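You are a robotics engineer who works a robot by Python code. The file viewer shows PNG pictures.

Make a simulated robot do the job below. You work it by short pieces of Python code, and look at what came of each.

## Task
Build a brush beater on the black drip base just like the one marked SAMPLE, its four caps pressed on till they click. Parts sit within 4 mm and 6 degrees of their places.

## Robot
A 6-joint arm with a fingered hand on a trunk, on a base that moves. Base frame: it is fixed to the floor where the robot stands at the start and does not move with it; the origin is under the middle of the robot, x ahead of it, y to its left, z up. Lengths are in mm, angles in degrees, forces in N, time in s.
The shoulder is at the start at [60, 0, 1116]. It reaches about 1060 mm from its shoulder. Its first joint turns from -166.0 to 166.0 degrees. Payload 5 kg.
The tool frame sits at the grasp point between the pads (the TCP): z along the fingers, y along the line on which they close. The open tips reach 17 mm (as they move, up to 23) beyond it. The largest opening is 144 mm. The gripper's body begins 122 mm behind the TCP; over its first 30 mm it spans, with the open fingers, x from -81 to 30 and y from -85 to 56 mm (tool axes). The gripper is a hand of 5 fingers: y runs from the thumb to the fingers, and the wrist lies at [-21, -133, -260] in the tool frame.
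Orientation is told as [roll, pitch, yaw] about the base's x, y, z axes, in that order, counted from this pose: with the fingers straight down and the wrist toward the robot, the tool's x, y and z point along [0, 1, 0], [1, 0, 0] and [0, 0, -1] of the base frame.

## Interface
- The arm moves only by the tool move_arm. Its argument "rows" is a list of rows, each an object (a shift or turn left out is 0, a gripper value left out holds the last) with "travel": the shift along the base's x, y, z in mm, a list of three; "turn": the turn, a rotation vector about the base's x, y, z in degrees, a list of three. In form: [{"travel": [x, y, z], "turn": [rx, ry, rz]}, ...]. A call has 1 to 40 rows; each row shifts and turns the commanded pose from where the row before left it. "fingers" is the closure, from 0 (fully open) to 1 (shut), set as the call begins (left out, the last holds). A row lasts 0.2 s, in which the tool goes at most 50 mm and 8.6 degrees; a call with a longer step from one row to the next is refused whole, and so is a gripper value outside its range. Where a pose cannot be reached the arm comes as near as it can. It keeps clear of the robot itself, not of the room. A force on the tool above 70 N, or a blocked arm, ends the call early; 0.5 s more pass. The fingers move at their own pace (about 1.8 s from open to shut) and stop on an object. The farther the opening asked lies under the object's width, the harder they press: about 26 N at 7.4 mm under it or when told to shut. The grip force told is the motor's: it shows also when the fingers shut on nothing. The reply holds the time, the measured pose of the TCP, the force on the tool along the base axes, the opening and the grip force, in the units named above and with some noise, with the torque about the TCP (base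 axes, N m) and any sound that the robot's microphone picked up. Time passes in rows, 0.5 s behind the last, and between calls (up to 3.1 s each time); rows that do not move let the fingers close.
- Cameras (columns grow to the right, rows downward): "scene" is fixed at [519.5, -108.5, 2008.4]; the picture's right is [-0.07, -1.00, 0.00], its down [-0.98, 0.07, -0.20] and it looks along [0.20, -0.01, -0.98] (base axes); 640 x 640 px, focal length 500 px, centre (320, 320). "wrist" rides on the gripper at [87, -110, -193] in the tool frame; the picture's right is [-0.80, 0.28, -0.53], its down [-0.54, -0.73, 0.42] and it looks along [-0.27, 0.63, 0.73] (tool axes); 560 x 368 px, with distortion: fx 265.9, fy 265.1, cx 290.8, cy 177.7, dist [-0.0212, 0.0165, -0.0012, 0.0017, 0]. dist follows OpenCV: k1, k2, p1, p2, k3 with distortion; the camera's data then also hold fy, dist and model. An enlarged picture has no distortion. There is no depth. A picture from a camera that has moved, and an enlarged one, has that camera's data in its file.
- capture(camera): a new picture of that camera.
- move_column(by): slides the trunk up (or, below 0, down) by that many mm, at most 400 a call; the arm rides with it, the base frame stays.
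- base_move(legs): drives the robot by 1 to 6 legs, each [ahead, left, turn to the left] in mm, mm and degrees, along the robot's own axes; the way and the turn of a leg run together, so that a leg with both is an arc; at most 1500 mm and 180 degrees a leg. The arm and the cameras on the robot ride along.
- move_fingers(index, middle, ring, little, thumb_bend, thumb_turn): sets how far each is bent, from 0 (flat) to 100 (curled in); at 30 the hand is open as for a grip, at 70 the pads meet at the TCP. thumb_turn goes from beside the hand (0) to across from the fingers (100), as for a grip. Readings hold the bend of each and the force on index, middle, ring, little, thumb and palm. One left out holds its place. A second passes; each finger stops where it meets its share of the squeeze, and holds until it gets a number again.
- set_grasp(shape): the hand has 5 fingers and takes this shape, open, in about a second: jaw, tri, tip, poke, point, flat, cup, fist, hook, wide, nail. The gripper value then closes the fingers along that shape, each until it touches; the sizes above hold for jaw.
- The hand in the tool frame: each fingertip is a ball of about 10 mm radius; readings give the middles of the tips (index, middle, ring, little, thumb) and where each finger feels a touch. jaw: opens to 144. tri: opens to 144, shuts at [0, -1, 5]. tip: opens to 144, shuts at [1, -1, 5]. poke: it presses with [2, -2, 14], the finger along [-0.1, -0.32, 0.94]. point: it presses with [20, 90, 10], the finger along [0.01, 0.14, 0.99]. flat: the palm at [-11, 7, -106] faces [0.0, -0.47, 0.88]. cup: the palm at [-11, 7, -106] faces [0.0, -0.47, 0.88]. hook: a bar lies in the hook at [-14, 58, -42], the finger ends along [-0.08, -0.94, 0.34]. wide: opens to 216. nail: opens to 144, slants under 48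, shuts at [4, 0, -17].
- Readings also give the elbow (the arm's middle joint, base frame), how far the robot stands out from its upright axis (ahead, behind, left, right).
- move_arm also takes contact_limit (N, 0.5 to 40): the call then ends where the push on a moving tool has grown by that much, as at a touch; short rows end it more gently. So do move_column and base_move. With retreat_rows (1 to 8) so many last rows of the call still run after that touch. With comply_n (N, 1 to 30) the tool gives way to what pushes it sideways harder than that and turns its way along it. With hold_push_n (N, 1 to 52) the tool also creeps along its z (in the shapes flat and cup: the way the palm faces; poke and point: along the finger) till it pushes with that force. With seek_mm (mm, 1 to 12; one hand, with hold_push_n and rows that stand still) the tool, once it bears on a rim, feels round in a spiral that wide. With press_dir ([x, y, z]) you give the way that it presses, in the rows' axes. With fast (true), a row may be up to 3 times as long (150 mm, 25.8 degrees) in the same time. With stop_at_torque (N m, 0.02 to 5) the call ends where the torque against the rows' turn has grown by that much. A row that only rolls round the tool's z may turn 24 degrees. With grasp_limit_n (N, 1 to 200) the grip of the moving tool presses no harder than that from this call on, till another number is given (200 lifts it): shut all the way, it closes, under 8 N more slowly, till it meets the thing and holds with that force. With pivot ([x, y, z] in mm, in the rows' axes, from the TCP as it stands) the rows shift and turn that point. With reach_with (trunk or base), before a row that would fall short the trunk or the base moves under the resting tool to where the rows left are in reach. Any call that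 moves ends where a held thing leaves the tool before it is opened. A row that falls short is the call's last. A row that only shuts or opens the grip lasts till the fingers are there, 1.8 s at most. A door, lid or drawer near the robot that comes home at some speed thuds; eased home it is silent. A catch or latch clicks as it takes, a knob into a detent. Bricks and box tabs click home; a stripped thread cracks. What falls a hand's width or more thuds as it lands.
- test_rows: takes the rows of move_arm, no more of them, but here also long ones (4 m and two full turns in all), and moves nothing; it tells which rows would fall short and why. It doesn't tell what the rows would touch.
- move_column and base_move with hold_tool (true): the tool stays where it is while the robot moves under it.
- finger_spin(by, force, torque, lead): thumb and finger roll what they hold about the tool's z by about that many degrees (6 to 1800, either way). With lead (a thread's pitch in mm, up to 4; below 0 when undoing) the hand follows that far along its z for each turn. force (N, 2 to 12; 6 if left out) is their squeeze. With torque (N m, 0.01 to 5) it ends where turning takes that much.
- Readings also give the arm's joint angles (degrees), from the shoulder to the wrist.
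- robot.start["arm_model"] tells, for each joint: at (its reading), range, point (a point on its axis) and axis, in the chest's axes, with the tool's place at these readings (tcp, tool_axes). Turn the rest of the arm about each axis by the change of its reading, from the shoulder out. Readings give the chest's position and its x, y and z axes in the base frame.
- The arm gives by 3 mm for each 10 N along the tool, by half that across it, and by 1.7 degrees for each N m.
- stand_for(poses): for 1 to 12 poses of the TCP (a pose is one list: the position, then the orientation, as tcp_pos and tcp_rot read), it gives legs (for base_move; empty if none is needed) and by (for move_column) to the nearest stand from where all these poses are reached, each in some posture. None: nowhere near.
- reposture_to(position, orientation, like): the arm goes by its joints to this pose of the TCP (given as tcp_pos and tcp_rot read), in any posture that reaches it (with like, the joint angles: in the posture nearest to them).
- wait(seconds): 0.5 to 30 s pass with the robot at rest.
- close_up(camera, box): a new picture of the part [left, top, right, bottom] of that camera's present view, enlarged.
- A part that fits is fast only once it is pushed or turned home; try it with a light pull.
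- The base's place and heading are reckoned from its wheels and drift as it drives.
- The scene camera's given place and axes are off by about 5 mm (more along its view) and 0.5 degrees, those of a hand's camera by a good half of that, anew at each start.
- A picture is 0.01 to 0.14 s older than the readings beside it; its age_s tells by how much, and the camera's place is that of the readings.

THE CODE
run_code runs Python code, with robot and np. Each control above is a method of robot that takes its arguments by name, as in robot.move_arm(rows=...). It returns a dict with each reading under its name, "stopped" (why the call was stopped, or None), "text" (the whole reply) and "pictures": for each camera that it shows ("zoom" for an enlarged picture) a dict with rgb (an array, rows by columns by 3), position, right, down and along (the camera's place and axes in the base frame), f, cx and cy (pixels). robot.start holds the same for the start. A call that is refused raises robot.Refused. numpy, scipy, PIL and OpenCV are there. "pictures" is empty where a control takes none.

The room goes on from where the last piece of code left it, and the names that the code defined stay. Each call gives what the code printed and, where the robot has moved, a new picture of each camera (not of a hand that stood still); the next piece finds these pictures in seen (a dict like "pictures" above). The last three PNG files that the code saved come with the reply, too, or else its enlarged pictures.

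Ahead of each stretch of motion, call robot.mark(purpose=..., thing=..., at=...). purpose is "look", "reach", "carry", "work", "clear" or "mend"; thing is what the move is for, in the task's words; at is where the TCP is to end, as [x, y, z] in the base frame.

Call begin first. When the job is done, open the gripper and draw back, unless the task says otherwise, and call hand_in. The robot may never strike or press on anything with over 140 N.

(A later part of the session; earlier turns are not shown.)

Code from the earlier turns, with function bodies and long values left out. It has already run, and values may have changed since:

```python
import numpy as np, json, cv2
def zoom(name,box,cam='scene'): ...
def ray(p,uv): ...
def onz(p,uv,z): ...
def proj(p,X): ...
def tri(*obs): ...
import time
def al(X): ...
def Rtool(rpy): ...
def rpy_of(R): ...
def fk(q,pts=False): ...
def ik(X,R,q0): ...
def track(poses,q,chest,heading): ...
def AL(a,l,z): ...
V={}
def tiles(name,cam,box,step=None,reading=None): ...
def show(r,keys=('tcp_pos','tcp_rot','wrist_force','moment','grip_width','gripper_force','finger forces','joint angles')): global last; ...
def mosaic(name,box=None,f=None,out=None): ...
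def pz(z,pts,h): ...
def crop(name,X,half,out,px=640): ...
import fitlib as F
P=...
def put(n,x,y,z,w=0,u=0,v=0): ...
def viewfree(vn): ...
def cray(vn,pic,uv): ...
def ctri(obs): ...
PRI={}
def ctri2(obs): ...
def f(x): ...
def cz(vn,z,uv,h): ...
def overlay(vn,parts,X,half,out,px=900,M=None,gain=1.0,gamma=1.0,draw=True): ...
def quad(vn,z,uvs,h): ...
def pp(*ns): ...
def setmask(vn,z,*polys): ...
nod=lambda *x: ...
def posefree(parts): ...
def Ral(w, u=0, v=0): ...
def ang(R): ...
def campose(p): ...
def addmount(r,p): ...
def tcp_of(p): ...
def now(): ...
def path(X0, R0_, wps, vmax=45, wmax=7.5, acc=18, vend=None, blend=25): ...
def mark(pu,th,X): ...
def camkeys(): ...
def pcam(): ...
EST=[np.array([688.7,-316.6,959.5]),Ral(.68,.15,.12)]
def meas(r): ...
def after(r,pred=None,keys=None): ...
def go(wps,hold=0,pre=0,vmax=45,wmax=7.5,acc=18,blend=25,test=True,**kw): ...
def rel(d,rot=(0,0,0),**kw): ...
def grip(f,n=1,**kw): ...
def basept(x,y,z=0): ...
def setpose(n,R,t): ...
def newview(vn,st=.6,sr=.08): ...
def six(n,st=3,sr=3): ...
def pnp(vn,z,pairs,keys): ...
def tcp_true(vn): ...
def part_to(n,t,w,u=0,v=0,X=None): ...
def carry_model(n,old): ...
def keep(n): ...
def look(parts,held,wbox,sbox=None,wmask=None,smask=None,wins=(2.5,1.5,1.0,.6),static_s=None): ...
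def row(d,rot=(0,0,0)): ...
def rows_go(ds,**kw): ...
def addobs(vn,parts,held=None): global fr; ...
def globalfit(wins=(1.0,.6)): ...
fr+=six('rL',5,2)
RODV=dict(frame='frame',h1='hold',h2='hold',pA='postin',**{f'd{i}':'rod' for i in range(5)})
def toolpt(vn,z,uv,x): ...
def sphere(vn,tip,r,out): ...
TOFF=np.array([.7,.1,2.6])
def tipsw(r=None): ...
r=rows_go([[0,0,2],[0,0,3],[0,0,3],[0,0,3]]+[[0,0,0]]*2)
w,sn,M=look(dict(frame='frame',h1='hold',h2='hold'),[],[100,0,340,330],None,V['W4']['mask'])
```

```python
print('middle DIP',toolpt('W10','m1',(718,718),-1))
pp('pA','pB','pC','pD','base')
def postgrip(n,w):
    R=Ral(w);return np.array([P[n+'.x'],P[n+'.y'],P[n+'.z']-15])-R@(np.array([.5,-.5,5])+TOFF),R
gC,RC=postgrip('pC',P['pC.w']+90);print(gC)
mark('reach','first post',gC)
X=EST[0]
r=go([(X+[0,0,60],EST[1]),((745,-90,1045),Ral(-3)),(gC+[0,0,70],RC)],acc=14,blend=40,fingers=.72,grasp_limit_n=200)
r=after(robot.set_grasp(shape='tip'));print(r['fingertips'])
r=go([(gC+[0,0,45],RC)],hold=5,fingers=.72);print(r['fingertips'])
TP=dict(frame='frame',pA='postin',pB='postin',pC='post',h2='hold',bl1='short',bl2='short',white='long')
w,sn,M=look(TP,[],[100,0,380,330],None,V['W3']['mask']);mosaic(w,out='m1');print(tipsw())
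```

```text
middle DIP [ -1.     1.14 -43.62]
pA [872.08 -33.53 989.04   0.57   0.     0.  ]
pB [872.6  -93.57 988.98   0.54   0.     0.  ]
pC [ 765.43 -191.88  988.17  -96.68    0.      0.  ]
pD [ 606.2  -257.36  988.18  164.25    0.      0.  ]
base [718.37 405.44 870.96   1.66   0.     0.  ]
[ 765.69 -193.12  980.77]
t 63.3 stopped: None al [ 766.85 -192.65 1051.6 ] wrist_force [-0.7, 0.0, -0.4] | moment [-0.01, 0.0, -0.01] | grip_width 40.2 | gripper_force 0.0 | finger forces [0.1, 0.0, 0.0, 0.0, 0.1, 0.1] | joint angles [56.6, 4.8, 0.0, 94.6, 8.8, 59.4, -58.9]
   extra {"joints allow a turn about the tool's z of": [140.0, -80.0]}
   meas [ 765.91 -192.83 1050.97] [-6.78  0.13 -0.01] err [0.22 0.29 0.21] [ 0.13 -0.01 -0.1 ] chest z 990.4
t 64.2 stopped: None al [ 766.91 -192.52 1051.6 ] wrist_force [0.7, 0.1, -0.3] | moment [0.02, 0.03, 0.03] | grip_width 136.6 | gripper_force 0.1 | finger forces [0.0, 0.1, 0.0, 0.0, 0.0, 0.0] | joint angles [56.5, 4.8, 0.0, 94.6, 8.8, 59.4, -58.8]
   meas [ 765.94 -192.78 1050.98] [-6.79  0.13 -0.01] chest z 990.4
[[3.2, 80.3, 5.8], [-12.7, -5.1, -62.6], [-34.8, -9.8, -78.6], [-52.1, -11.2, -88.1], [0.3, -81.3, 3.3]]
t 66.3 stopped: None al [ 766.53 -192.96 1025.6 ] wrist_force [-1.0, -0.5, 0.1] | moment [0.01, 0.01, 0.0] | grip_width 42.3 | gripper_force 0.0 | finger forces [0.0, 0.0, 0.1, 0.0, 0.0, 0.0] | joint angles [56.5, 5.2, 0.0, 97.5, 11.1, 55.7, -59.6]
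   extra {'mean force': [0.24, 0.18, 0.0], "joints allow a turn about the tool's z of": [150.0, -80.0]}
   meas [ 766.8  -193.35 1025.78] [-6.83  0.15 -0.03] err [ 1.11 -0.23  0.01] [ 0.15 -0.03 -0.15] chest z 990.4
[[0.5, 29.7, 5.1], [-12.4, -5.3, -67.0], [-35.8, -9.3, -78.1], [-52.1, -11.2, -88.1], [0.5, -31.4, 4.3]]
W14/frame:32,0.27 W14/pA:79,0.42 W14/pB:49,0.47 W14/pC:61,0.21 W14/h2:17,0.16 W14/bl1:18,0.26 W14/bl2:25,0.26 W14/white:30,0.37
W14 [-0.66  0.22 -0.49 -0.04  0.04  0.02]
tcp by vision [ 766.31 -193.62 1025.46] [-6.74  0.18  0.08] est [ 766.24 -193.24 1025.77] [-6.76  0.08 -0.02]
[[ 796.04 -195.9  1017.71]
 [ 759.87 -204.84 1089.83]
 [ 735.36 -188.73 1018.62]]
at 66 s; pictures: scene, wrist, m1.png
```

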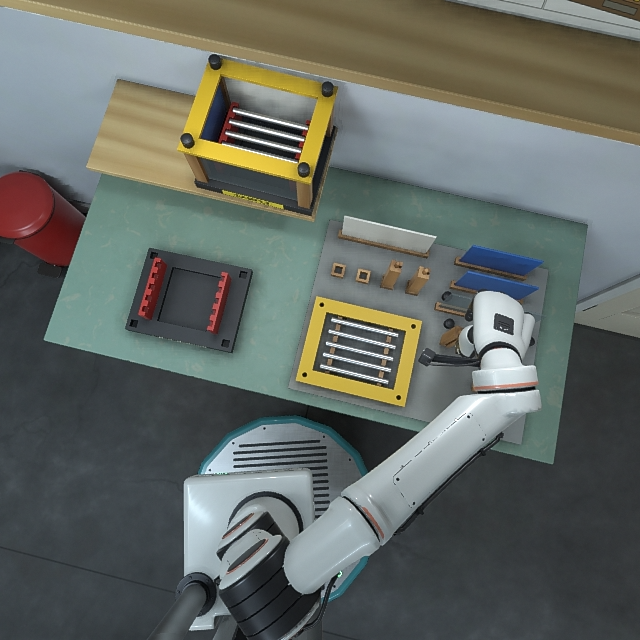

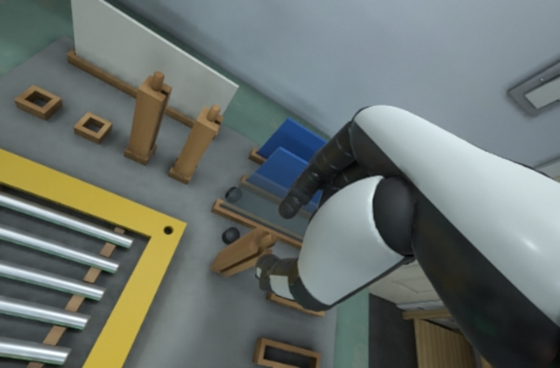

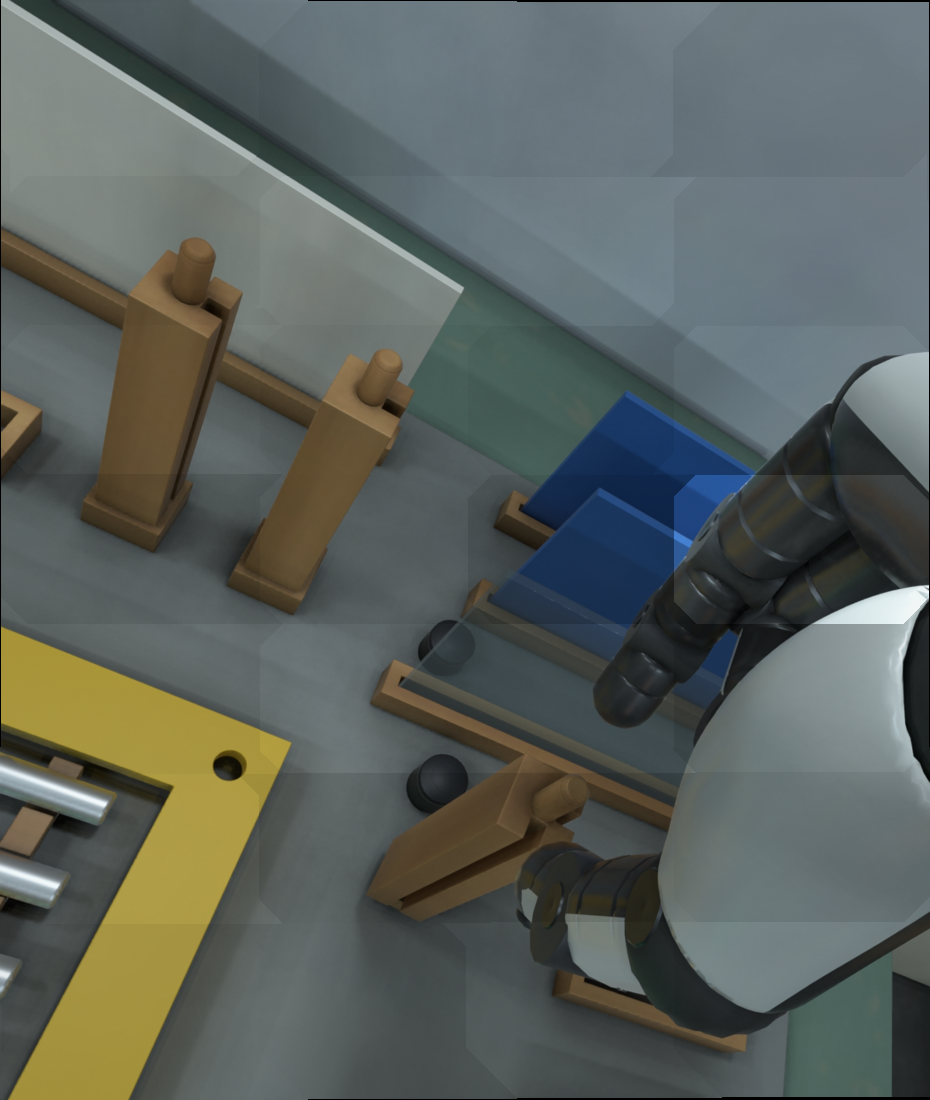

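```python
addobs(w,TP)
def postgrip(n,w):
    R=Ral(w);return np.array([P[n+'.x'],P[n+'.y'],P[n+'.z']-11])-R@(np.array([.5,-.5,5])+TOFF),R
P['pT']=14.8
gC,RC=postgrip('pC',P['pC.w']+90)
r=go([(gC,RC)],acc=8)
r=grip(1.0);print(r.get('touch'))
def copypose(a,b):
    for k in F.POSE: P[a+'.'+k]=P[b+'.'+k]
copypose('H','pC');old=list(EST)
hFL=basept(P['hx'],P['hy']);wb=P['base.w']
mark('carry','first post',hFL+[0,0,117])
Xe,Re=part_to('H',hFL+[0,0,P['pL']+14.8+10],-90+wb);X=EST[0]
r=go([(X+[0,0,95],EST[1]),((770,100,1085),Ral(-2)),(Xe+[0,0,70],Re),(Xe,Re)],acc=9,blend=35,hold=2)
carry_model('H',old);pp('H');print(r['fingertips'],r.get('touch'))
BV=dict(base='base',rL='rackin',rR='rackin',H='post')
fr+=six('rR',5,2)
w,sn,M=look(BV,['H'],[130,150,400,368],[105,215,215,315],V['W4']['mask'],None,wins=(3,2,1.2,.7))
overlay(w,BV,hFL+[-10,0,60],75,'o1',900,M,1.4);overlay(sn,BV,hFL+[0,0,60],80,'o2',800,M,1.3)
RH,tH=F.pose(P,'H');print('tenon-hole',tH+RH@[0,0,-P['pL']-14.8]-hFL)
```

```text
t 67.7 stopped: None al [ 765.3 -192.4  986.6] wrist_force [-0.1, 0.6, -0.3] | moment [-0.02, -0.01, -0.01] | grip_width 42.0 | gripper_force 0.0 | finger forces [0.0, 0.1, 0.0, 0.0, 0.1, 0.0] | joint angles [56.3, 6.0, 0.0, 102.2, 15.0, 49.6, -61.1]
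   extra {"joints allow a turn about the tool's z of": [160.0, -90.0]}
   meas [ 764.47 -192.63  985.53] [-6.8  -0.15  0.08] err [-1.22  0.49  0.77] [-0.15  0.08 -0.12] chest z 990.4
t 69.2 stopped: None al [ 765.33 -192.5   986.7 ] wrist_force [1.1, -0.9, -0.7] | moment [0.01, 0.03, -0.03] | grip_width 21.9 | gripper_force 26.0 | finger forces [13.3, 0.0, 0.1, 0.0, 16.7, 0.0] | joint angles [56.3, 6.0, 0.0, 102.3, 15.0, 49.5, -61.1]
   extra {'mean force': [-0.01, -0.03, -0.15], 'touch': [[1.2, 6.8, 5.5], None, None, None, [0.8, -17.1, 2.6]], "joints allow a turn about the tool's z of": [160.0, -90.0]}
   meas [ 764.47 -192.67  985.66] [-6.8  -0.18  0.01] err [-0.   -0.05  0.12] [-0.03 -0.07  0.  ] chest z 990.4
   tips [[2.0, 14.6, 5.1], [-12.1, -6.5, -69.3], [-35.3, -9.9, -80.9], [-50.8, -11.2, -89.5], [0.8, -21.2, 2.7]]
[[1.2, 6.8, 5.5], None, None, None, [0.8, -17.1, 2.6]]
t 75.6 stopped: None al [ 798.82  516.83 1014.2 ] wrist_force [0.1, -0.1, -0.9] | moment [-0.01, 0.02, 0.0] | grip_width 18.2 | gripper_force 26.2 | finger forces [23.8, 0.0, 0.1, 0.0, 23.7, 0.0] | joint angles [-26.1, 18.7, 0.0, 82.1, -47.2, 63.1, 37.4]
   extra {'mean force': [0.13, 0.14, -0.63], 'touch': [[0.7, 9.0, 5.1], None, None, None, [-0.6, -14.9, 3.4]], "joints allow a turn about the tool's z of": [70.0, -120.0]}
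   meas [ 798.23  516.42 1013.49] [ 1.61 -0.24  0.05] err [0.84 1.44 0.2 ] [-0.07  0.03  0.06] chest z 990.3
H [ 799.07  517.32 1016.06  -88.28   -0.07    0.03]
[[2.2, 14.7, 4.8], [-11.6, -2.8, -83.8], [-36.8, -6.8, -92.8], [-52.4, -6.4, -100.3], [-0.3, -20.0, 3.0]] [[0.7, 9.0, 5.1], None, None, None, [-0.6, -14.9, 3.4]]
W15/base:49,0.30 W15/rL:42,0.61 W15/rR:31,0.29 W15/H:16,0.16 S15/base:46,0.19 S15/rL:90,0.12 S15/rR:3,0.33 S15/H:20,0.78
W15 [ 0.81  1.35 -1.07 -0.08 -0.08 -0.05]
H [ 798.83  520.83 1016.73  -87.82   -0.9    -0.56]
  sd [0.21 0.17 0.35 0.52 0.1  0.14]
tcp by vision [ 798.66  516.98 1012.  ] [ 1.56 -0.26  0.02] est [ 798.23  516.42 1013.49] [ 1.61 -0.24  0.05]
tenon-hole [ 1.92  2.85 10.89]
at 76 s; pictures: scene, wrist, o1.png, o2.png
```

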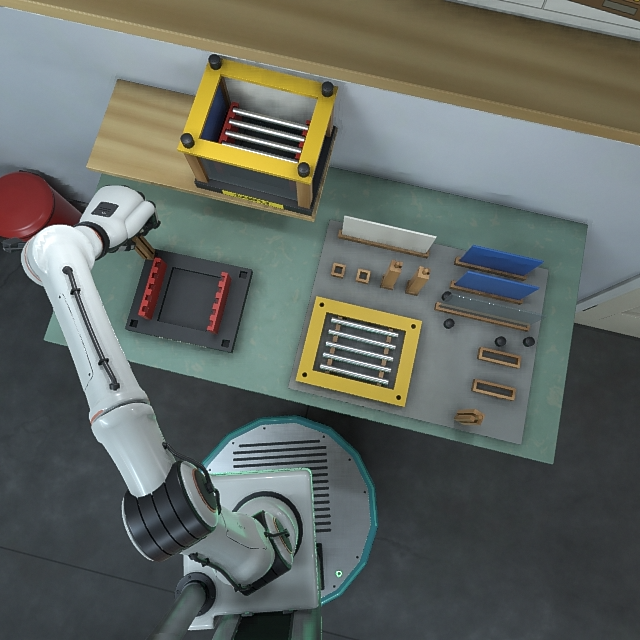

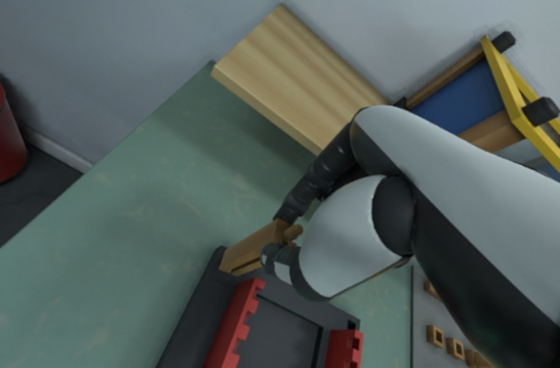

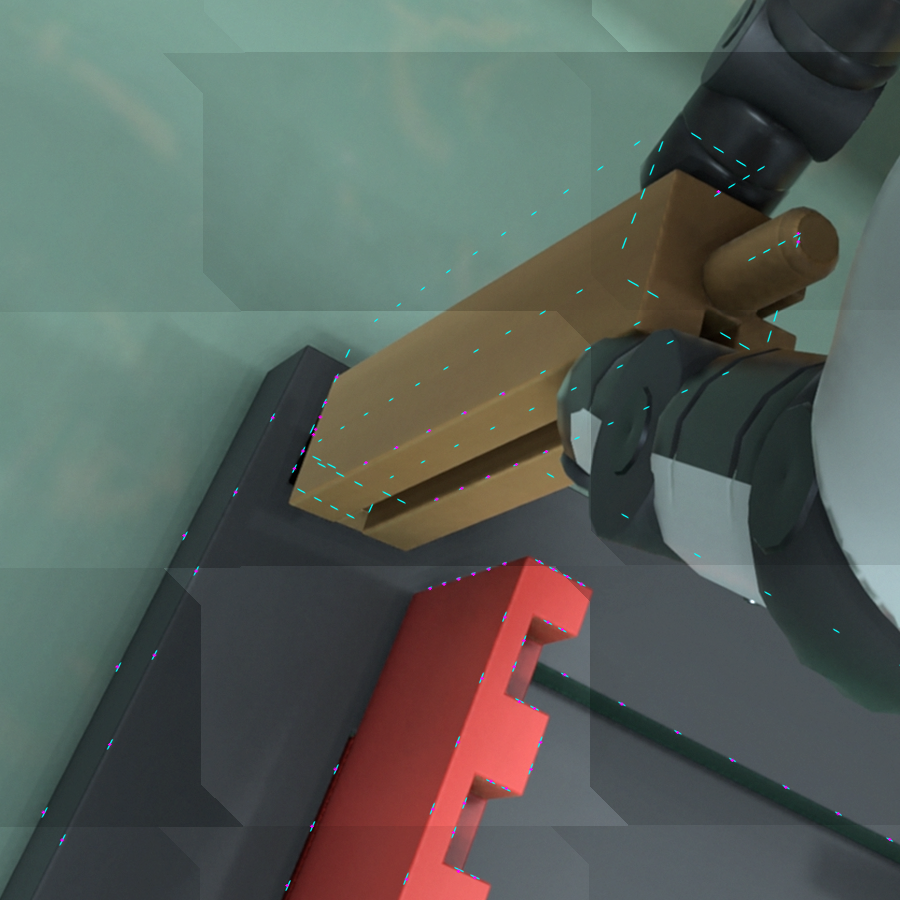

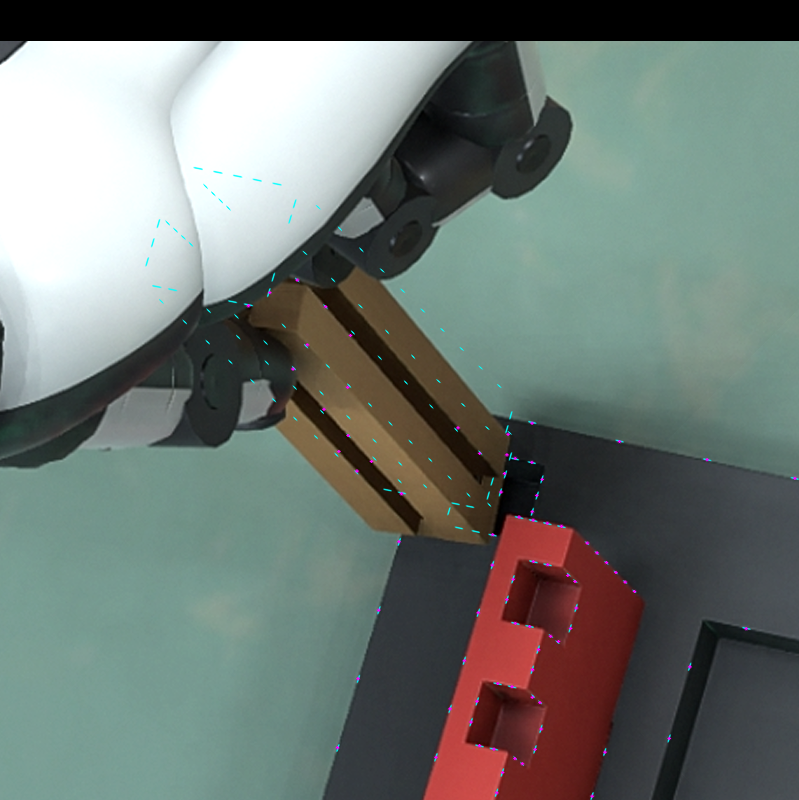

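```python
def search(n,views,offs,extra_parts=None,wins=(2.5,1.5,.9)):
    # multi-start fit of one part; views: {view: parts}
    p0={k:P[n+'.'+k] for k in F.POSE};res=[]
    o={vn:{n:pt[n]} for vn,pt in views.items()};oc={vn:{k:v for k,v in pt.items() if k!=n and v[:4]!='glas'} for vn,pt in views.items()}
    for off in offs:
        for k,d in zip(F.POSE,list(off)+[0]*6): P[n+'.'+k]=p0[k]+d
        keys=six(n,3,3)
        for win in wins:
            M=F.measure(P,V,o,win,occl=oc);F.solve(P,V,M,keys,PRI,it=3,c=win)
        M=F.measure(P,V,o,.7,occl=oc);sc=sum(np.exp(-(F.resid(P,V,m)/.8)**2).sum() for m in M)
        res.append((sc,[P[n+'.'+k] for k in F.POSE]))
    res.sort(key=lambda a:-a[0]);print('scores',[round(a[0]) for a in res[:8]])
    put(n,*res[0][1]);keys=six(n,10,5)
    for win in (1,.6):
        M=F.measure(P,V,o,win,occl=oc);sd=F.solve(P,V,M,keys,PRI,it=4,c=win)
    print(F.report(P,V,M));pp(n);print('  sd',np.array([sd[n+'.'+k] for k in F.POSE]));return M
put('H',795.5,517.5,1015,-88.3)
t=time.time();M=search('H',{w:BV,sn:BV},[(a,b,0,0,0,v) for a in(-3,0,3) for b in(-3,0,3) for v in(0,2)]);print(time.time()-t)
overlay(w,BV,hFL+[-10,0,60],75,'o1',900,M,1.4);overlay(sn,BV,hFL+[0,0,60],80,'o2',800,M,1.3)
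RH,tH=F.pose(P,'H');print('tenon-hole',tH+RH@[0,0,-P['pL']-14.8]-hFL,'in tool',EST[1].T@(tH-EST[0]))
```

```text
scores [93, 93, 92, 92, 92, 91, 73, 48]
W15/H:61,0.42 S15/H:68,0.21
H [ 795.49  515.53 1014.51  -83.59    0.96    1.54]
  sd [0.08 0.07 0.15 0.21 0.05 0.05]
8.774254560470581
tenon-hole [-6.37  1.91  8.71] in tool [-1.38 -3.2  -2.5 ]
at 76 s; pictures: o1.png, o2.png
```

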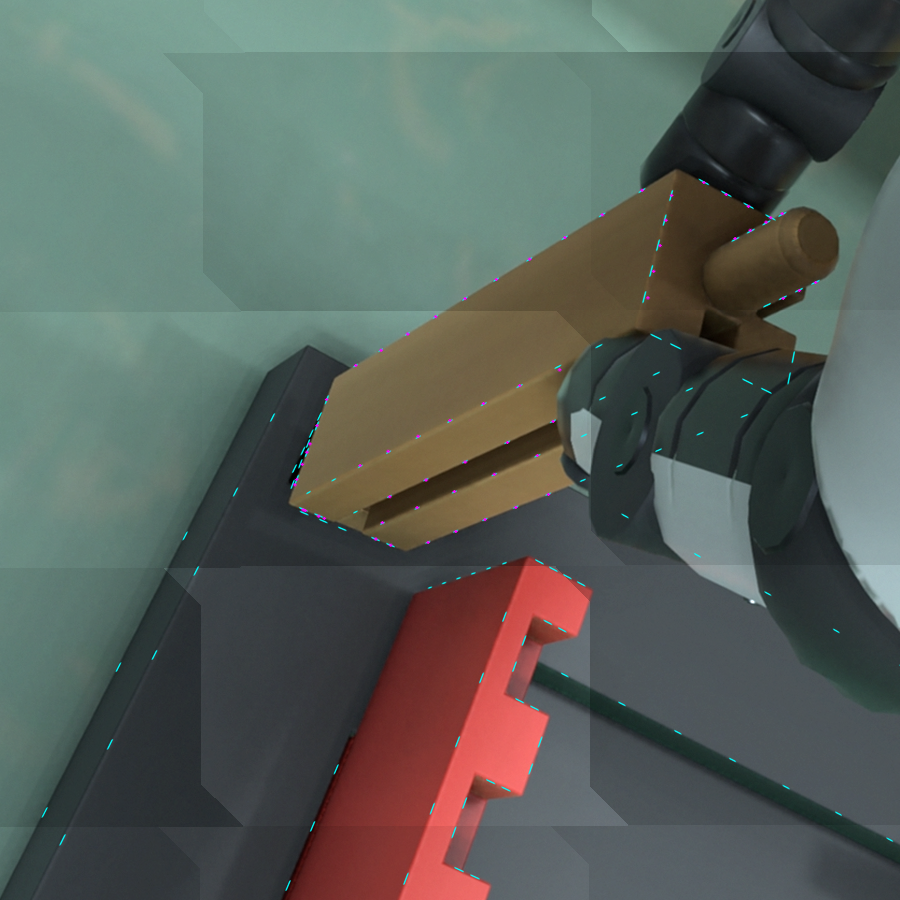

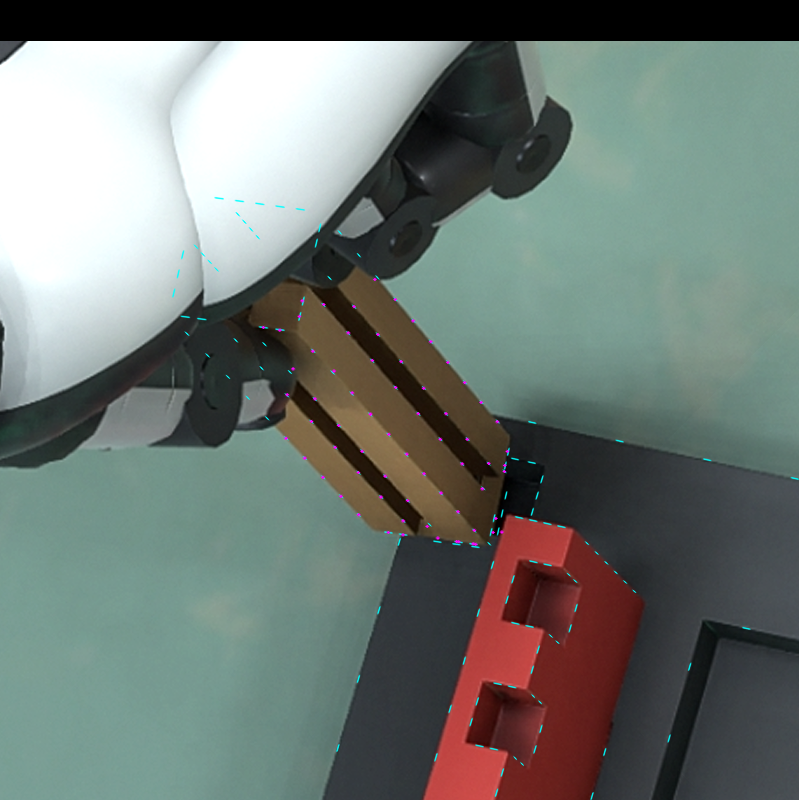

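```python
PLEN=P['pL']+14.8
def foot(n='H',L=None):
    RH,tH=F.pose(P,n);return tH+RH@[0,0,-(L or PLEN)]
def align(t,w,n='H',**kw):
    old=list(EST);kw.setdefault('acc',6);kw.setdefault('hold',1);r=go([part_to(n,t,w)],**kw);carry_model(n,old);return r
def sbox_at(X,h=50):
    x,z=F.pn(F.camera(P,V,'S0'),np.array([X],float));u,v=x[0]*499.7+320;return [int(u-h),int(v-h),int(u-h)+2*h,int(v-h)+2*h]
def relook(parts,X,wbox=[130,150,400,368],mask=None,offs=None,half=75,h=50):
    pr={k:P['H.'+k] for k in F.POSE};old=list(EST)
    w,sn,M=look(parts,[],wbox,sbox_at(X,h),mask or V['W4']['mask'],None,wins=(2,1.2,.7)) if False else look({k:v for k,v in parts.items() if k!='H'},[],wbox,sbox_at(X,h),mask or V['W4']['mask'],None,wins=(2.5,1.5,1,.6))
    carry_model('H',old)
    M=search('H',{w:parts,sn:parts},offs or [(0,0,0),(1,0,0),(-1,0,0),(0,1,0),(0,-1,0)])
    overlay(w,parts,X,half,'o1',800,M,1.4);overlay(sn,parts,X,half,'o2',700,M,1.3);return w,sn
align(hFL+[0,0,PLEN+2.5],-90+wb)
w,sn=relook(BV,hFL+[0,0,55]);print('foot-hole',foot()-hFL)
```

```text
t 76.9 stopped: None al [ 800.96  516.36 1008.  ] wrist_force [-0.1, 0.0, 0.0] | moment [0.0, -0.02, -0.01] | grip_width 18.2 | gripper_force 25.6 | finger forces [23.8, 0.0, 0.1, 0.0, 23.6, 0.0] | joint angles [-27.6, 19.9, 0.0, 81.7, -52.8, 65.9, 43.4]
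   extra {'touch': [[1.8, 9.3, 5.1], None, None, None, [-0.5, -15.3, 3.3]], "joints allow a turn about the tool's z of": [60.0, -130.0]}
   meas [ 800.6   516.   1007.59] [-2.7  -1.42 -1.56] err [-0.97 -1.01  1.67] [-0.09 -0.13  0.49] chest z 990.3
W16/base:54,0.30 W16/rL:40,0.71 W16/rR:36,0.25 S16/base:29,0.23 S16/rL:63,0.13
W16 [ 0.93  0.59 -1.09 -0.14 -0.04 -0.01]
tcp by vision [ 801.31  515.76 1006.41] [-2.69 -1.5  -1.54] est [ 800.6   516.   1007.59] [-2.7  -1.42 -1.56]
scores [92, 92, 92, 92, 92]
W16/H:63,0.45 S16/H:62,0.20
H [ 797.91  514.67 1009.15  -88.02   -0.14   -0.04]
  sd [0.08 0.07 0.17 0.19 0.05 0.06]
foot-hole [-0.23 -1.54  3.29]
at 77 s; pictures: scene, wrist, o1.png, o2.png
```

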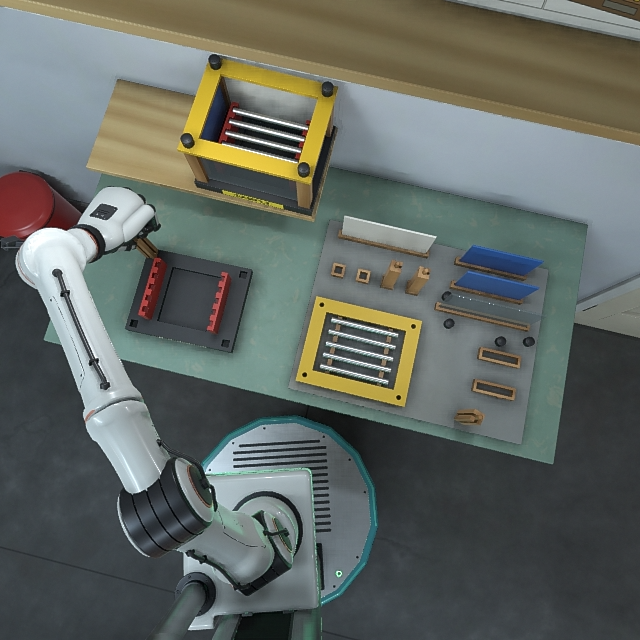

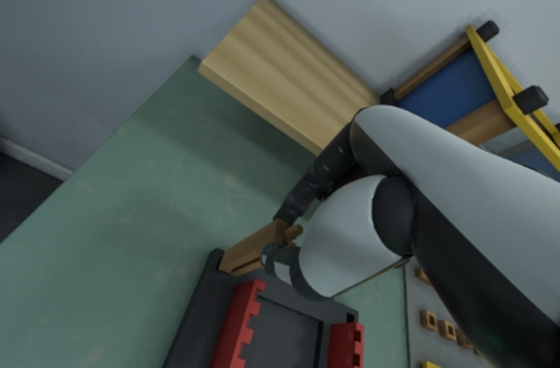

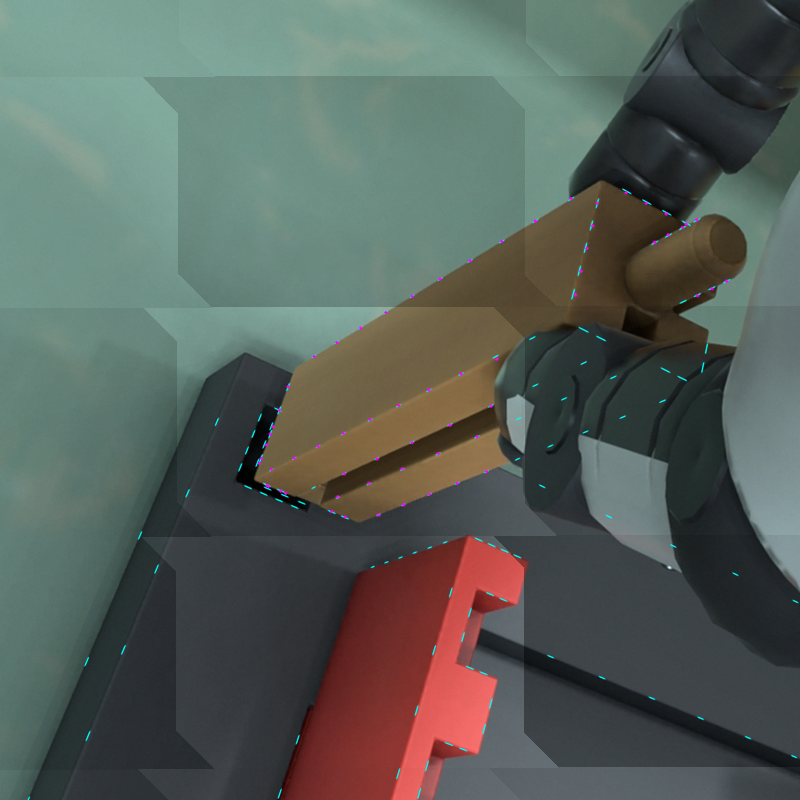

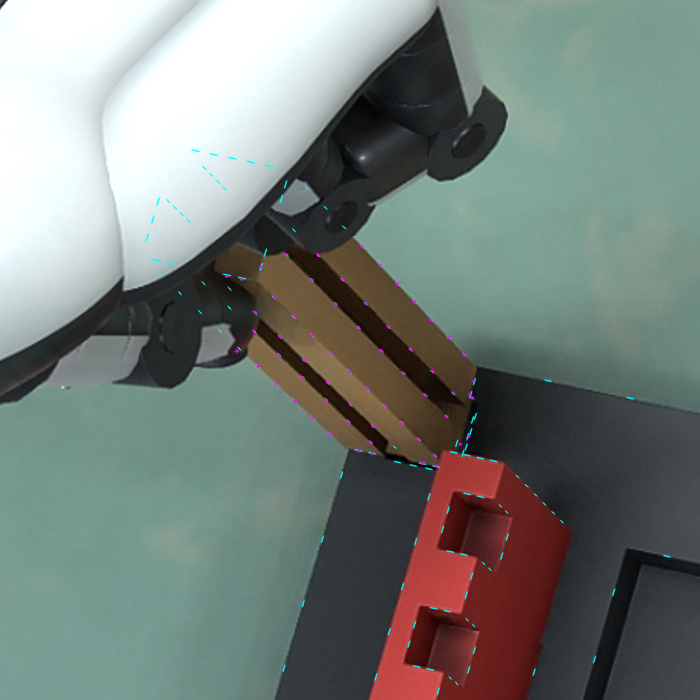

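```python
def insert(e,depth,limit=5,rot=(0,0,0),over=1.5,n='H'):
    # e: present offset of the part's lower end from the hole mouth
    old=list(EST);ds=[([-e[0],-e[1],-min(.5,e[2]/4)],rot)];rem=e[2]+depth+over+ds[0][0][2]
    st=[1,1.5,2];
    while rem>0:
        d=st.pop(0) if st else (4 if rem>7 else 2);d=min(d,rem);ds.append([0,0,-d]);rem-=d
    z0=EST[0][2];r=rows_go(ds,contact_limit=limit);carry_model(n,old);print('went down',z0-EST[0][2],'of',e[2]+depth);pp(n);return r
r=insert(foot()-hFL,14.8)
```

```text
t 79.1 stopped: None al [801.91 516.66 989.6 ] wrist_force [-0.3, -0.1, 2.7] | moment [0.0, 0.01, 0.0] | grip_width 18.1 | gripper_force 26.1 | finger forces [23.5, 0.0, 0.0, 0.0, 23.7, 0.1] | joint angles [-27.7, 20.7, 0.0, 83.2, -53.3, 64.1, 46.1]
   extra {'touch': [[0.6, 9.6, 5.4], None, None, None, [-0.8, -15.1, 2.7]], "joints allow a turn about the tool's z of": [70.0, -130.0]}
   meas [801.88 516.46 989.25] [-3.07 -1.44 -1.55] err [ 0.34 -0.84  2.42] [ 0.07 -0.03 -0.38] chest z 990.4
went down 17.16333048086858 of 18.086352829141607
H [798.48 515.39 991.98 -88.4   -0.07  -0.06]
at 79 s; pictures: scene, wrist
```

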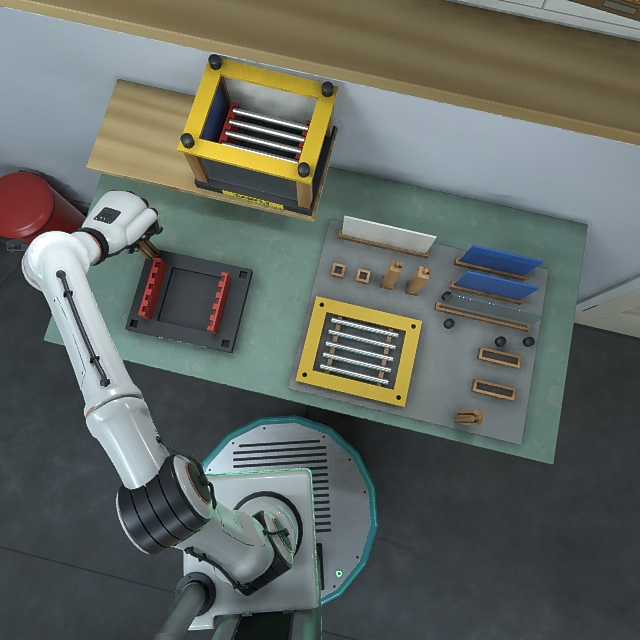

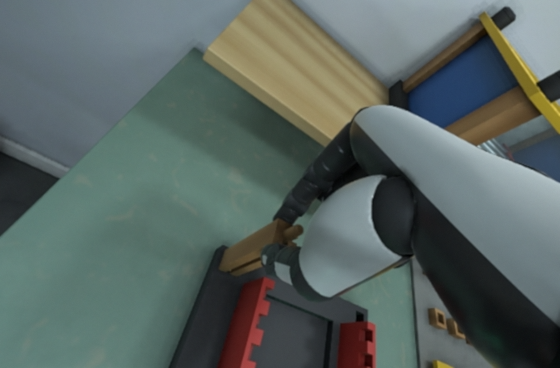

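```python
def postgrip(n,wf):
    R=Ral(wf-4.2,0,0);return np.array([P[n+'.x'],P[n+'.y'],P[n+'.z']])-R@np.array([.3,-2.8,-3.4]),R
mark('clear','first post',EST[0]+[0,0,55])
r=grip(.72)
put('qFL',*(hFL+[0,0,P['pL']]),-90+wb)
g,Rg=postgrip('pD',P['pD.w']-180);mark('reach','second post',g)
X=EST[0]
r=go([(X+[0,0,62],EST[1]),((690,100,1060),Ral(-10)),(g+[0,0,70],Rg),(g+[0,0,40],Rg)],acc=14,blend=30,hold=1)
w,sn,M=look(dict(frame='frame',pD='post',c1='cap',c2='cap',bl1='short',pA='postin',pB='postin'),[],[100,0,380,330],None,V['W3']['mask']);overlay(w,dict(pD='post'),g+[0,0,-50],70,'o1',700,M,1.3)
tiles('S17','scene',[105,215,260,360]);AV=dict(base='base',rL='rackin',rR='rackin',qFL='postin');M=search('qFL',{'S17':AV},[(0,0,0)]);M+=search('rR',{'S17':AV},[(0,0,0)]);print(hFL);overlay('S17',AV,(730,430,900),160,'o2',900,M,1.3)
```

```text
t 80.6 stopped: None al [800.85 517.69 987.1 ] wrist_force [0.2, -0.5, -0.3] | moment [-0.01, 0.0, -0.03] | grip_width 41.3 | gripper_force 0.1 | finger forces [0.0, 0.0, 0.0, 0.0, 0.1, 0.1] | joint angles [-27.7, 20.8, 0.0, 83.3, -53.3, 64.0, 46.2]
   extra {'mean force': [-0.15, 0.28, 0.66], "joints allow a turn about the tool's z of": [70.0, -130.0]}
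   meas [801.1  517.43 987.5 ] [-3.11 -1.56 -1.45] err [-0.78  0.97 -1.75] [-0.12  0.1  -0.04] chest z 990.3
   tips [[-0.1, 30.2, 4.3], [-13.3, -5.6, -70.5], [-34.5, -9.6, -82.3], [-52.8, -11.1, -91.2], [-0.2, -31.7, 3.7]]
Traceback (most recent call last):
  File "code47", line 9, in <module>
    r=go([(X+[0,0,62],EST[1]),((690,100,1060),Ral(-10)),(g+[0,0,70],Rg),(g+[0,0,40],Rg)],acc=14,blend=30,hold=1)
  File "code20", line 21, in go
    if 'every row is in reach' not in tr['text']: raise Exception(tr['text'])
                                                  ^^^^^^^^^^^^^^^^^^^^^^^^^^^
Exception: would fall short: row 14, 15, 16, 17, 18, 19, 20, 21, 22 (row 14: the arm would meet the robot's body; short by 7.0 mm and 0.0 degrees; another posture of the arm reaches the last pose; with reach_with the robot looks for a place from which the rows are in reach)
fingertips at the last pose, as now bent (base frame): [[525.0, -448.0, 1020.0], [489.0, -438.0, 1096.0], [472.0, -452.0, 1107.0], [461.0, -465.0, 1116.0], [476.0, -411.0, 1021.0]]
at 81 s; pictures: scene, wrist
```

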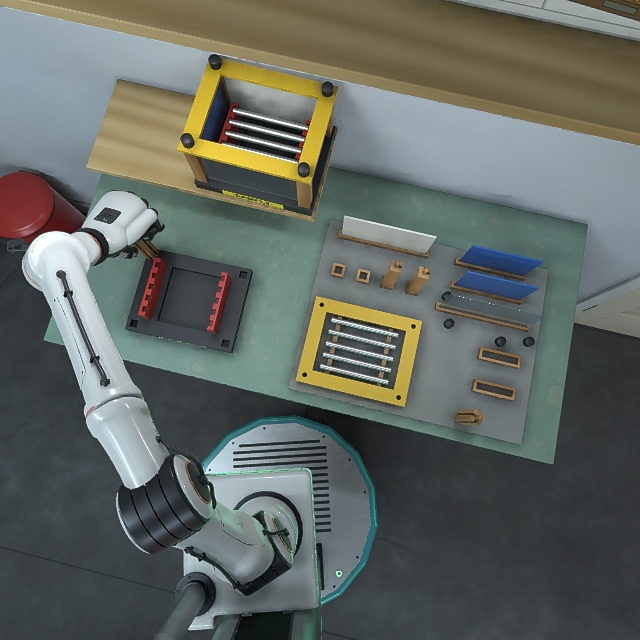

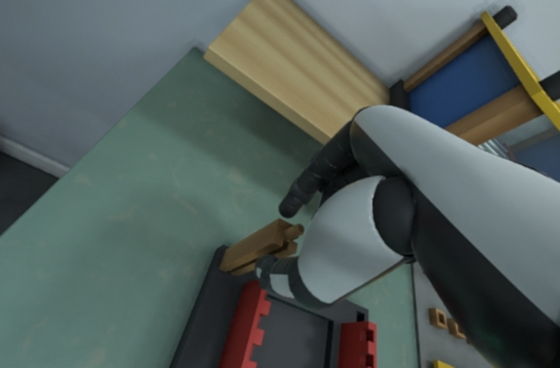

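```python
r=go([(X+[0,0,62],EST[1]),((765,150,1055),Ral(-8)),((725,-80,1055),Ral(-14)),(g+[0,0,70],Rg),(g+[0,0,40],Rg)],acc=14,blend=40,hold=1)
w,sn,M=look(dict(frame='frame',pD='post',c1='cap',c2='cap',bl1='short',pA='postin',pB='postin'),[],[100,0,380,330],None,V['W3']['mask']);overlay(w,dict(pD='post'),g+[0,0,-50],70,'o1',700,M,1.3)
tiles('S17','scene',[105,215,260,360]);AV=dict(base='base',rL='rackin',rR='rackin',qFL='postin');M=search('qFL',{'S17':AV},[(0,0,0)]);M+=search('rR',{'S17':AV},[(0,0,0)]);print(hFL);overlay('S17',AV,(730,430,900),160,'o2',900,M,1.3)
```

```text
t 86.5 stopped: None al [ 609.08 -258.53 1023.9 ] wrist_force [-0.7, 0.6, -0.7] | moment [0.02, -0.03, -0.01] | grip_width 41.5 | gripper_force 0.2 | finger forces [0.0, 0.0, 0.0, 0.0, 0.1, 0.0] | joint angles [74.7, -7.3, 0.0, 111.4, 14.2, 56.9, -66.9]
   extra {"joints allow a turn about the tool's z of": [170.0, -80.0]}
   meas [ 608.57 -258.46 1023.13] [-19.71   0.04  -0.17] err [-0.16  0.14 -1.65] [ 0.04 -0.17  0.24] chest z 991.0
W17/frame:38,0.16 W17/pD:78,0.23 W17/c1:29,0.36 W17/c2:26,0.18 W17/bl1:54,0.30 W17/pA:21,0.19 W17/pB:61,0.51
W17 [ 0.69 -1.27  0.71  0.05 -0.02 -0.03]
tcp by vision [ 608.77 -259.53 1023.  ] [-19.74   0.1   -0.14] est [ 608.57 -258.46 1023.13] [-19.71   0.04  -0.17]
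scores [77]
S17/qFL:85,0.16
qFL [798.54 515.6  991.18 -87.25   1.5   -0.86]
  sd [0.9  1.54 3.37 0.37 0.27 0.15]
scores [65]
S17/rR:76,0.26
rR [720.67 327.76 920.26 -87.93  -0.16   0.  ]
  sd [0.36 0.56 2.21 0.23 1.03 0.67]
[798.23 515.87 870.96]
at 87 s; pictures: scene, wrist, o1.png, o2.png
```

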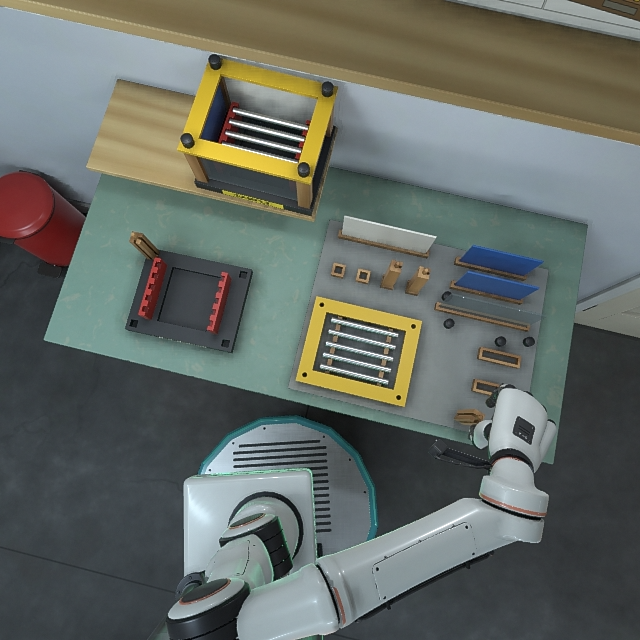

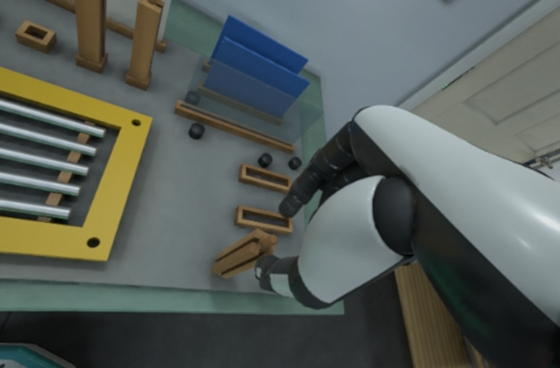

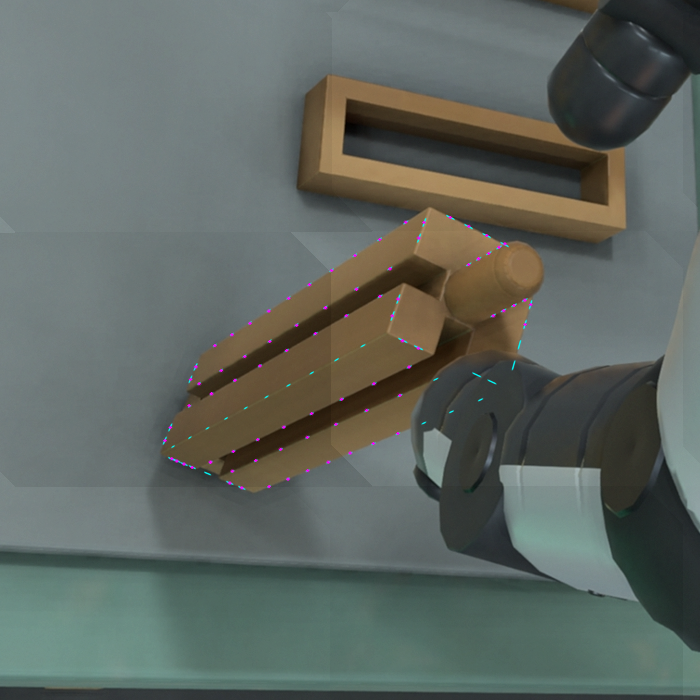

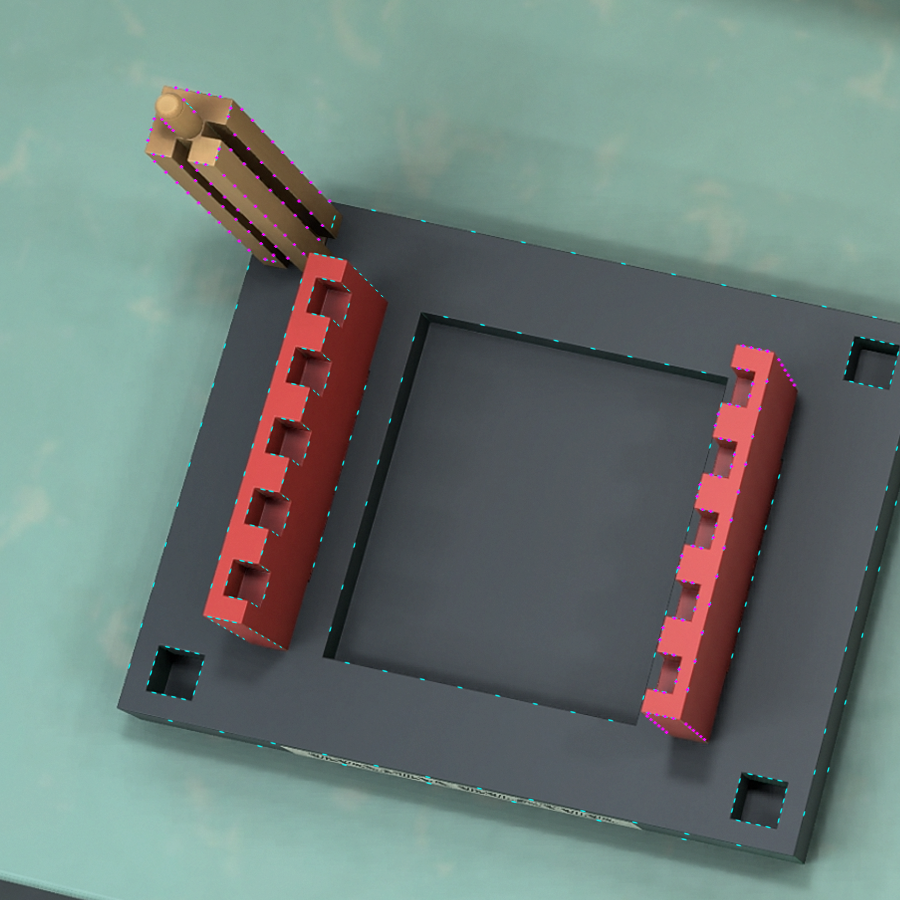

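```python
def fitflat(n,views,keys='xyw',wins=(2,1.2,.7),z=None):
    o={vn:{n:pt[n]} for vn,pt in views.items()};oc={vn:{k:v for k,v in pt.items() if k!=n and v[:4]!='glas'} for vn,pt in views.items()}
    six(n,5,5)
    for win in wins:
        M=F.measure(P,V,o,win,occl=oc);F.solve(P,V,M,[n+'.'+k for k in keys],PRI,it=4,c=win)
    print(F.report(P,V,M),end=' ');pp(n);return M
put('qFL',*(hFL+[0,0,P['pL']]),-90+wb);fitflat('qFL',{'S17':AV})
P['rR.z']=P['rL.z'];P['rR.u']=P['rR.v']=0;fitflat('rR',{'S17':AV})
def takepost(n,g,Rg,hole,wpost,via,name):
    global old
    go([(g,Rg)],acc=8);r=grip(1.0);print(r.get('touch'))
    copypose('H',n);old=list(EST)
    mark('carry',name,hole+[0,0,117])
    Xe,Re=part_to('H',hole+[0,0,PLEN+7],wpost);X=EST[0]
    r=go([(X+[0,0,95],EST[1])]+via+[(Xe+[0,0,70],Re),(Xe,Re)],acc=9,blend=35,hold=2)
    carry_model('H',old);pp('H');print(r['fingertips'],r.get('touch'))
hFR=basept(P['hx'],-P['hy'])
takepost('pD',g,Rg,hFR,180+wb,[((730,-70,1085),Ral(-12))],'second post')
BV=dict(AV,H='post');WIDE=[(a,b,0,0,0,v) for a in(-2.5,0,2.5) for b in(-2.5,0,2.5) for v in(0,1.5)]
w,sn=relook(BV,hFR+[0,0,55],wbox=[60,150,380,368],offs=WIDE);print('foot-hole',foot()-hFR,'in tool',EST[1].T@(F.pose(P,'H')[1]-EST[0]))
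```

```text
S17/qFL:87,0.18 qFL [798.58 515.67 991.06 -87.35   0.     0.  ]
S17/rR:76,0.22 rR [720.63 327.67 920.56 -87.94   0.     0.  ]
t 87.8 stopped: None al [ 608.86 -256.51  987.4 ] wrist_force [-0.2, -0.2, -0.1] | moment [0.02, 0.01, 0.01] | grip_width 41.5 | gripper_force 0.1 | finger forces [0.0, 0.2, 0.0, 0.0, 0.0, 0.1] | joint angles [74.5, -6.1, 0.0, 115.5, 18.3, 51.5, -68.8]
   extra {"joints allow a turn about the tool's z of": [20.0, -90.0]}
   meas [ 609.05 -258.09  986.47] [-19.7    0.08  -0.14] err [0.33 0.51 1.69] [ 0.08 -0.14  0.25] chest z 991.0
t 89.5 stopped: None al [ 608.86 -256.51  987.9 ] wrist_force [0.1, -0.3, 1.2] | moment [-0.02, -0.01, 0.01] | grip_width 18.7 | gripper_force 16.1 | finger forces [11.8, 0.0, 0.0, 0.0, 13.2, 0.0] | joint angles [74.5, -6.2, 0.0, 115.6, 18.3, 51.4, -68.8]
   extra {'mean force': [0.01, 0.12, 0.14], 'touch': [[-0.5, 11.0, 5.9], None, None, None, [-0.4, -12.4, 3.2]], "joints allow a turn about the tool's z of": [20.0, -90.0]}
   meas [ 609.02 -258.14  986.93] [-19.72   0.06  -0.16] err [-0.03 -0.05  0.46] [-0.02 -0.02 -0.02] chest z 991.0
   tips [[0.9, 18.5, 5.6], [-11.7, -4.7, -75.1], [-35.7, -9.9, -86.2], [-51.0, -9.7, -95.0], [-0.3, -17.6, 4.0]]
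[[-0.5, 11.0, 5.9], None, None, None, [-0.4, -12.4, 3.2]]
t 95.1 stopped: None al [ 806.53  299.7  1010.9 ] wrist_force [0.0, -0.2, -1.5] | moment [-0.03, 0.01, 0.01] | grip_width 20.0 | gripper_force 25.4 | finger forces [23.5, 0.1, 0.0, 0.0, 24.6, 0.0] | joint angles [-5.9, 1.0, 0.0, 104.5, -35.6, 49.4, 25.3]
   extra {'mean force': [0.08, -0.12, -0.36], 'touch': [[0.5, 12.2, 5.4], None, None, None, [1.1, -11.7, 3.5]], "joints allow a turn about the tool's z of": [110.0, -130.0]}
   meas [ 806.62  299.26 1010.72] [-2.54  0.17 -0.05] err [-0.83 -0.71 -0.66] [ 0.06  0.07 -0.24] chest z 990.8
H [ 804.1   299.49 1012.53 -178.46    0.03    0.04]
[[0.9, 18.5, 5.6], [-12.0, -3.3, -82.9], [-34.9, -6.0, -93.1], [-52.5, -8.1, -100.0], [0.0, -18.1, 3.3]] [[0.5, 12.2, 5.4], None, None, None, [1.1, -11.7, 3.5]]
W18/base:45,0.28 W18/rL:5,0.11 W18/rR:67,0.36 S18/base:26,0.33 S18/rR:2,0.68
W18 [ 0.94  1.29 -0.57 -0.06 -0.04 -0.02]
tcp by vision [ 807.75  299.88 1010.12] [-2.5   0.18 -0.04] est [ 807.03  299.61 1011.05] [-2.42  0.14 -0.09]
scores [70, 70, 70, 69, 69, 68, 68, 68]
W18/H:77,0.21 S18/H:17,0.27
H [ 807.39  298.98 1011.95 -177.96    0.91    1.38]
  sd [0.19 0.16 0.29 0.2  0.07 0.08]
foot-hole [-0.38  1.29  6.15] in tool [-0.91 -0.32 -1.84]
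at 95 s; pictures: scene, wrist, o1.png, o2.png
```

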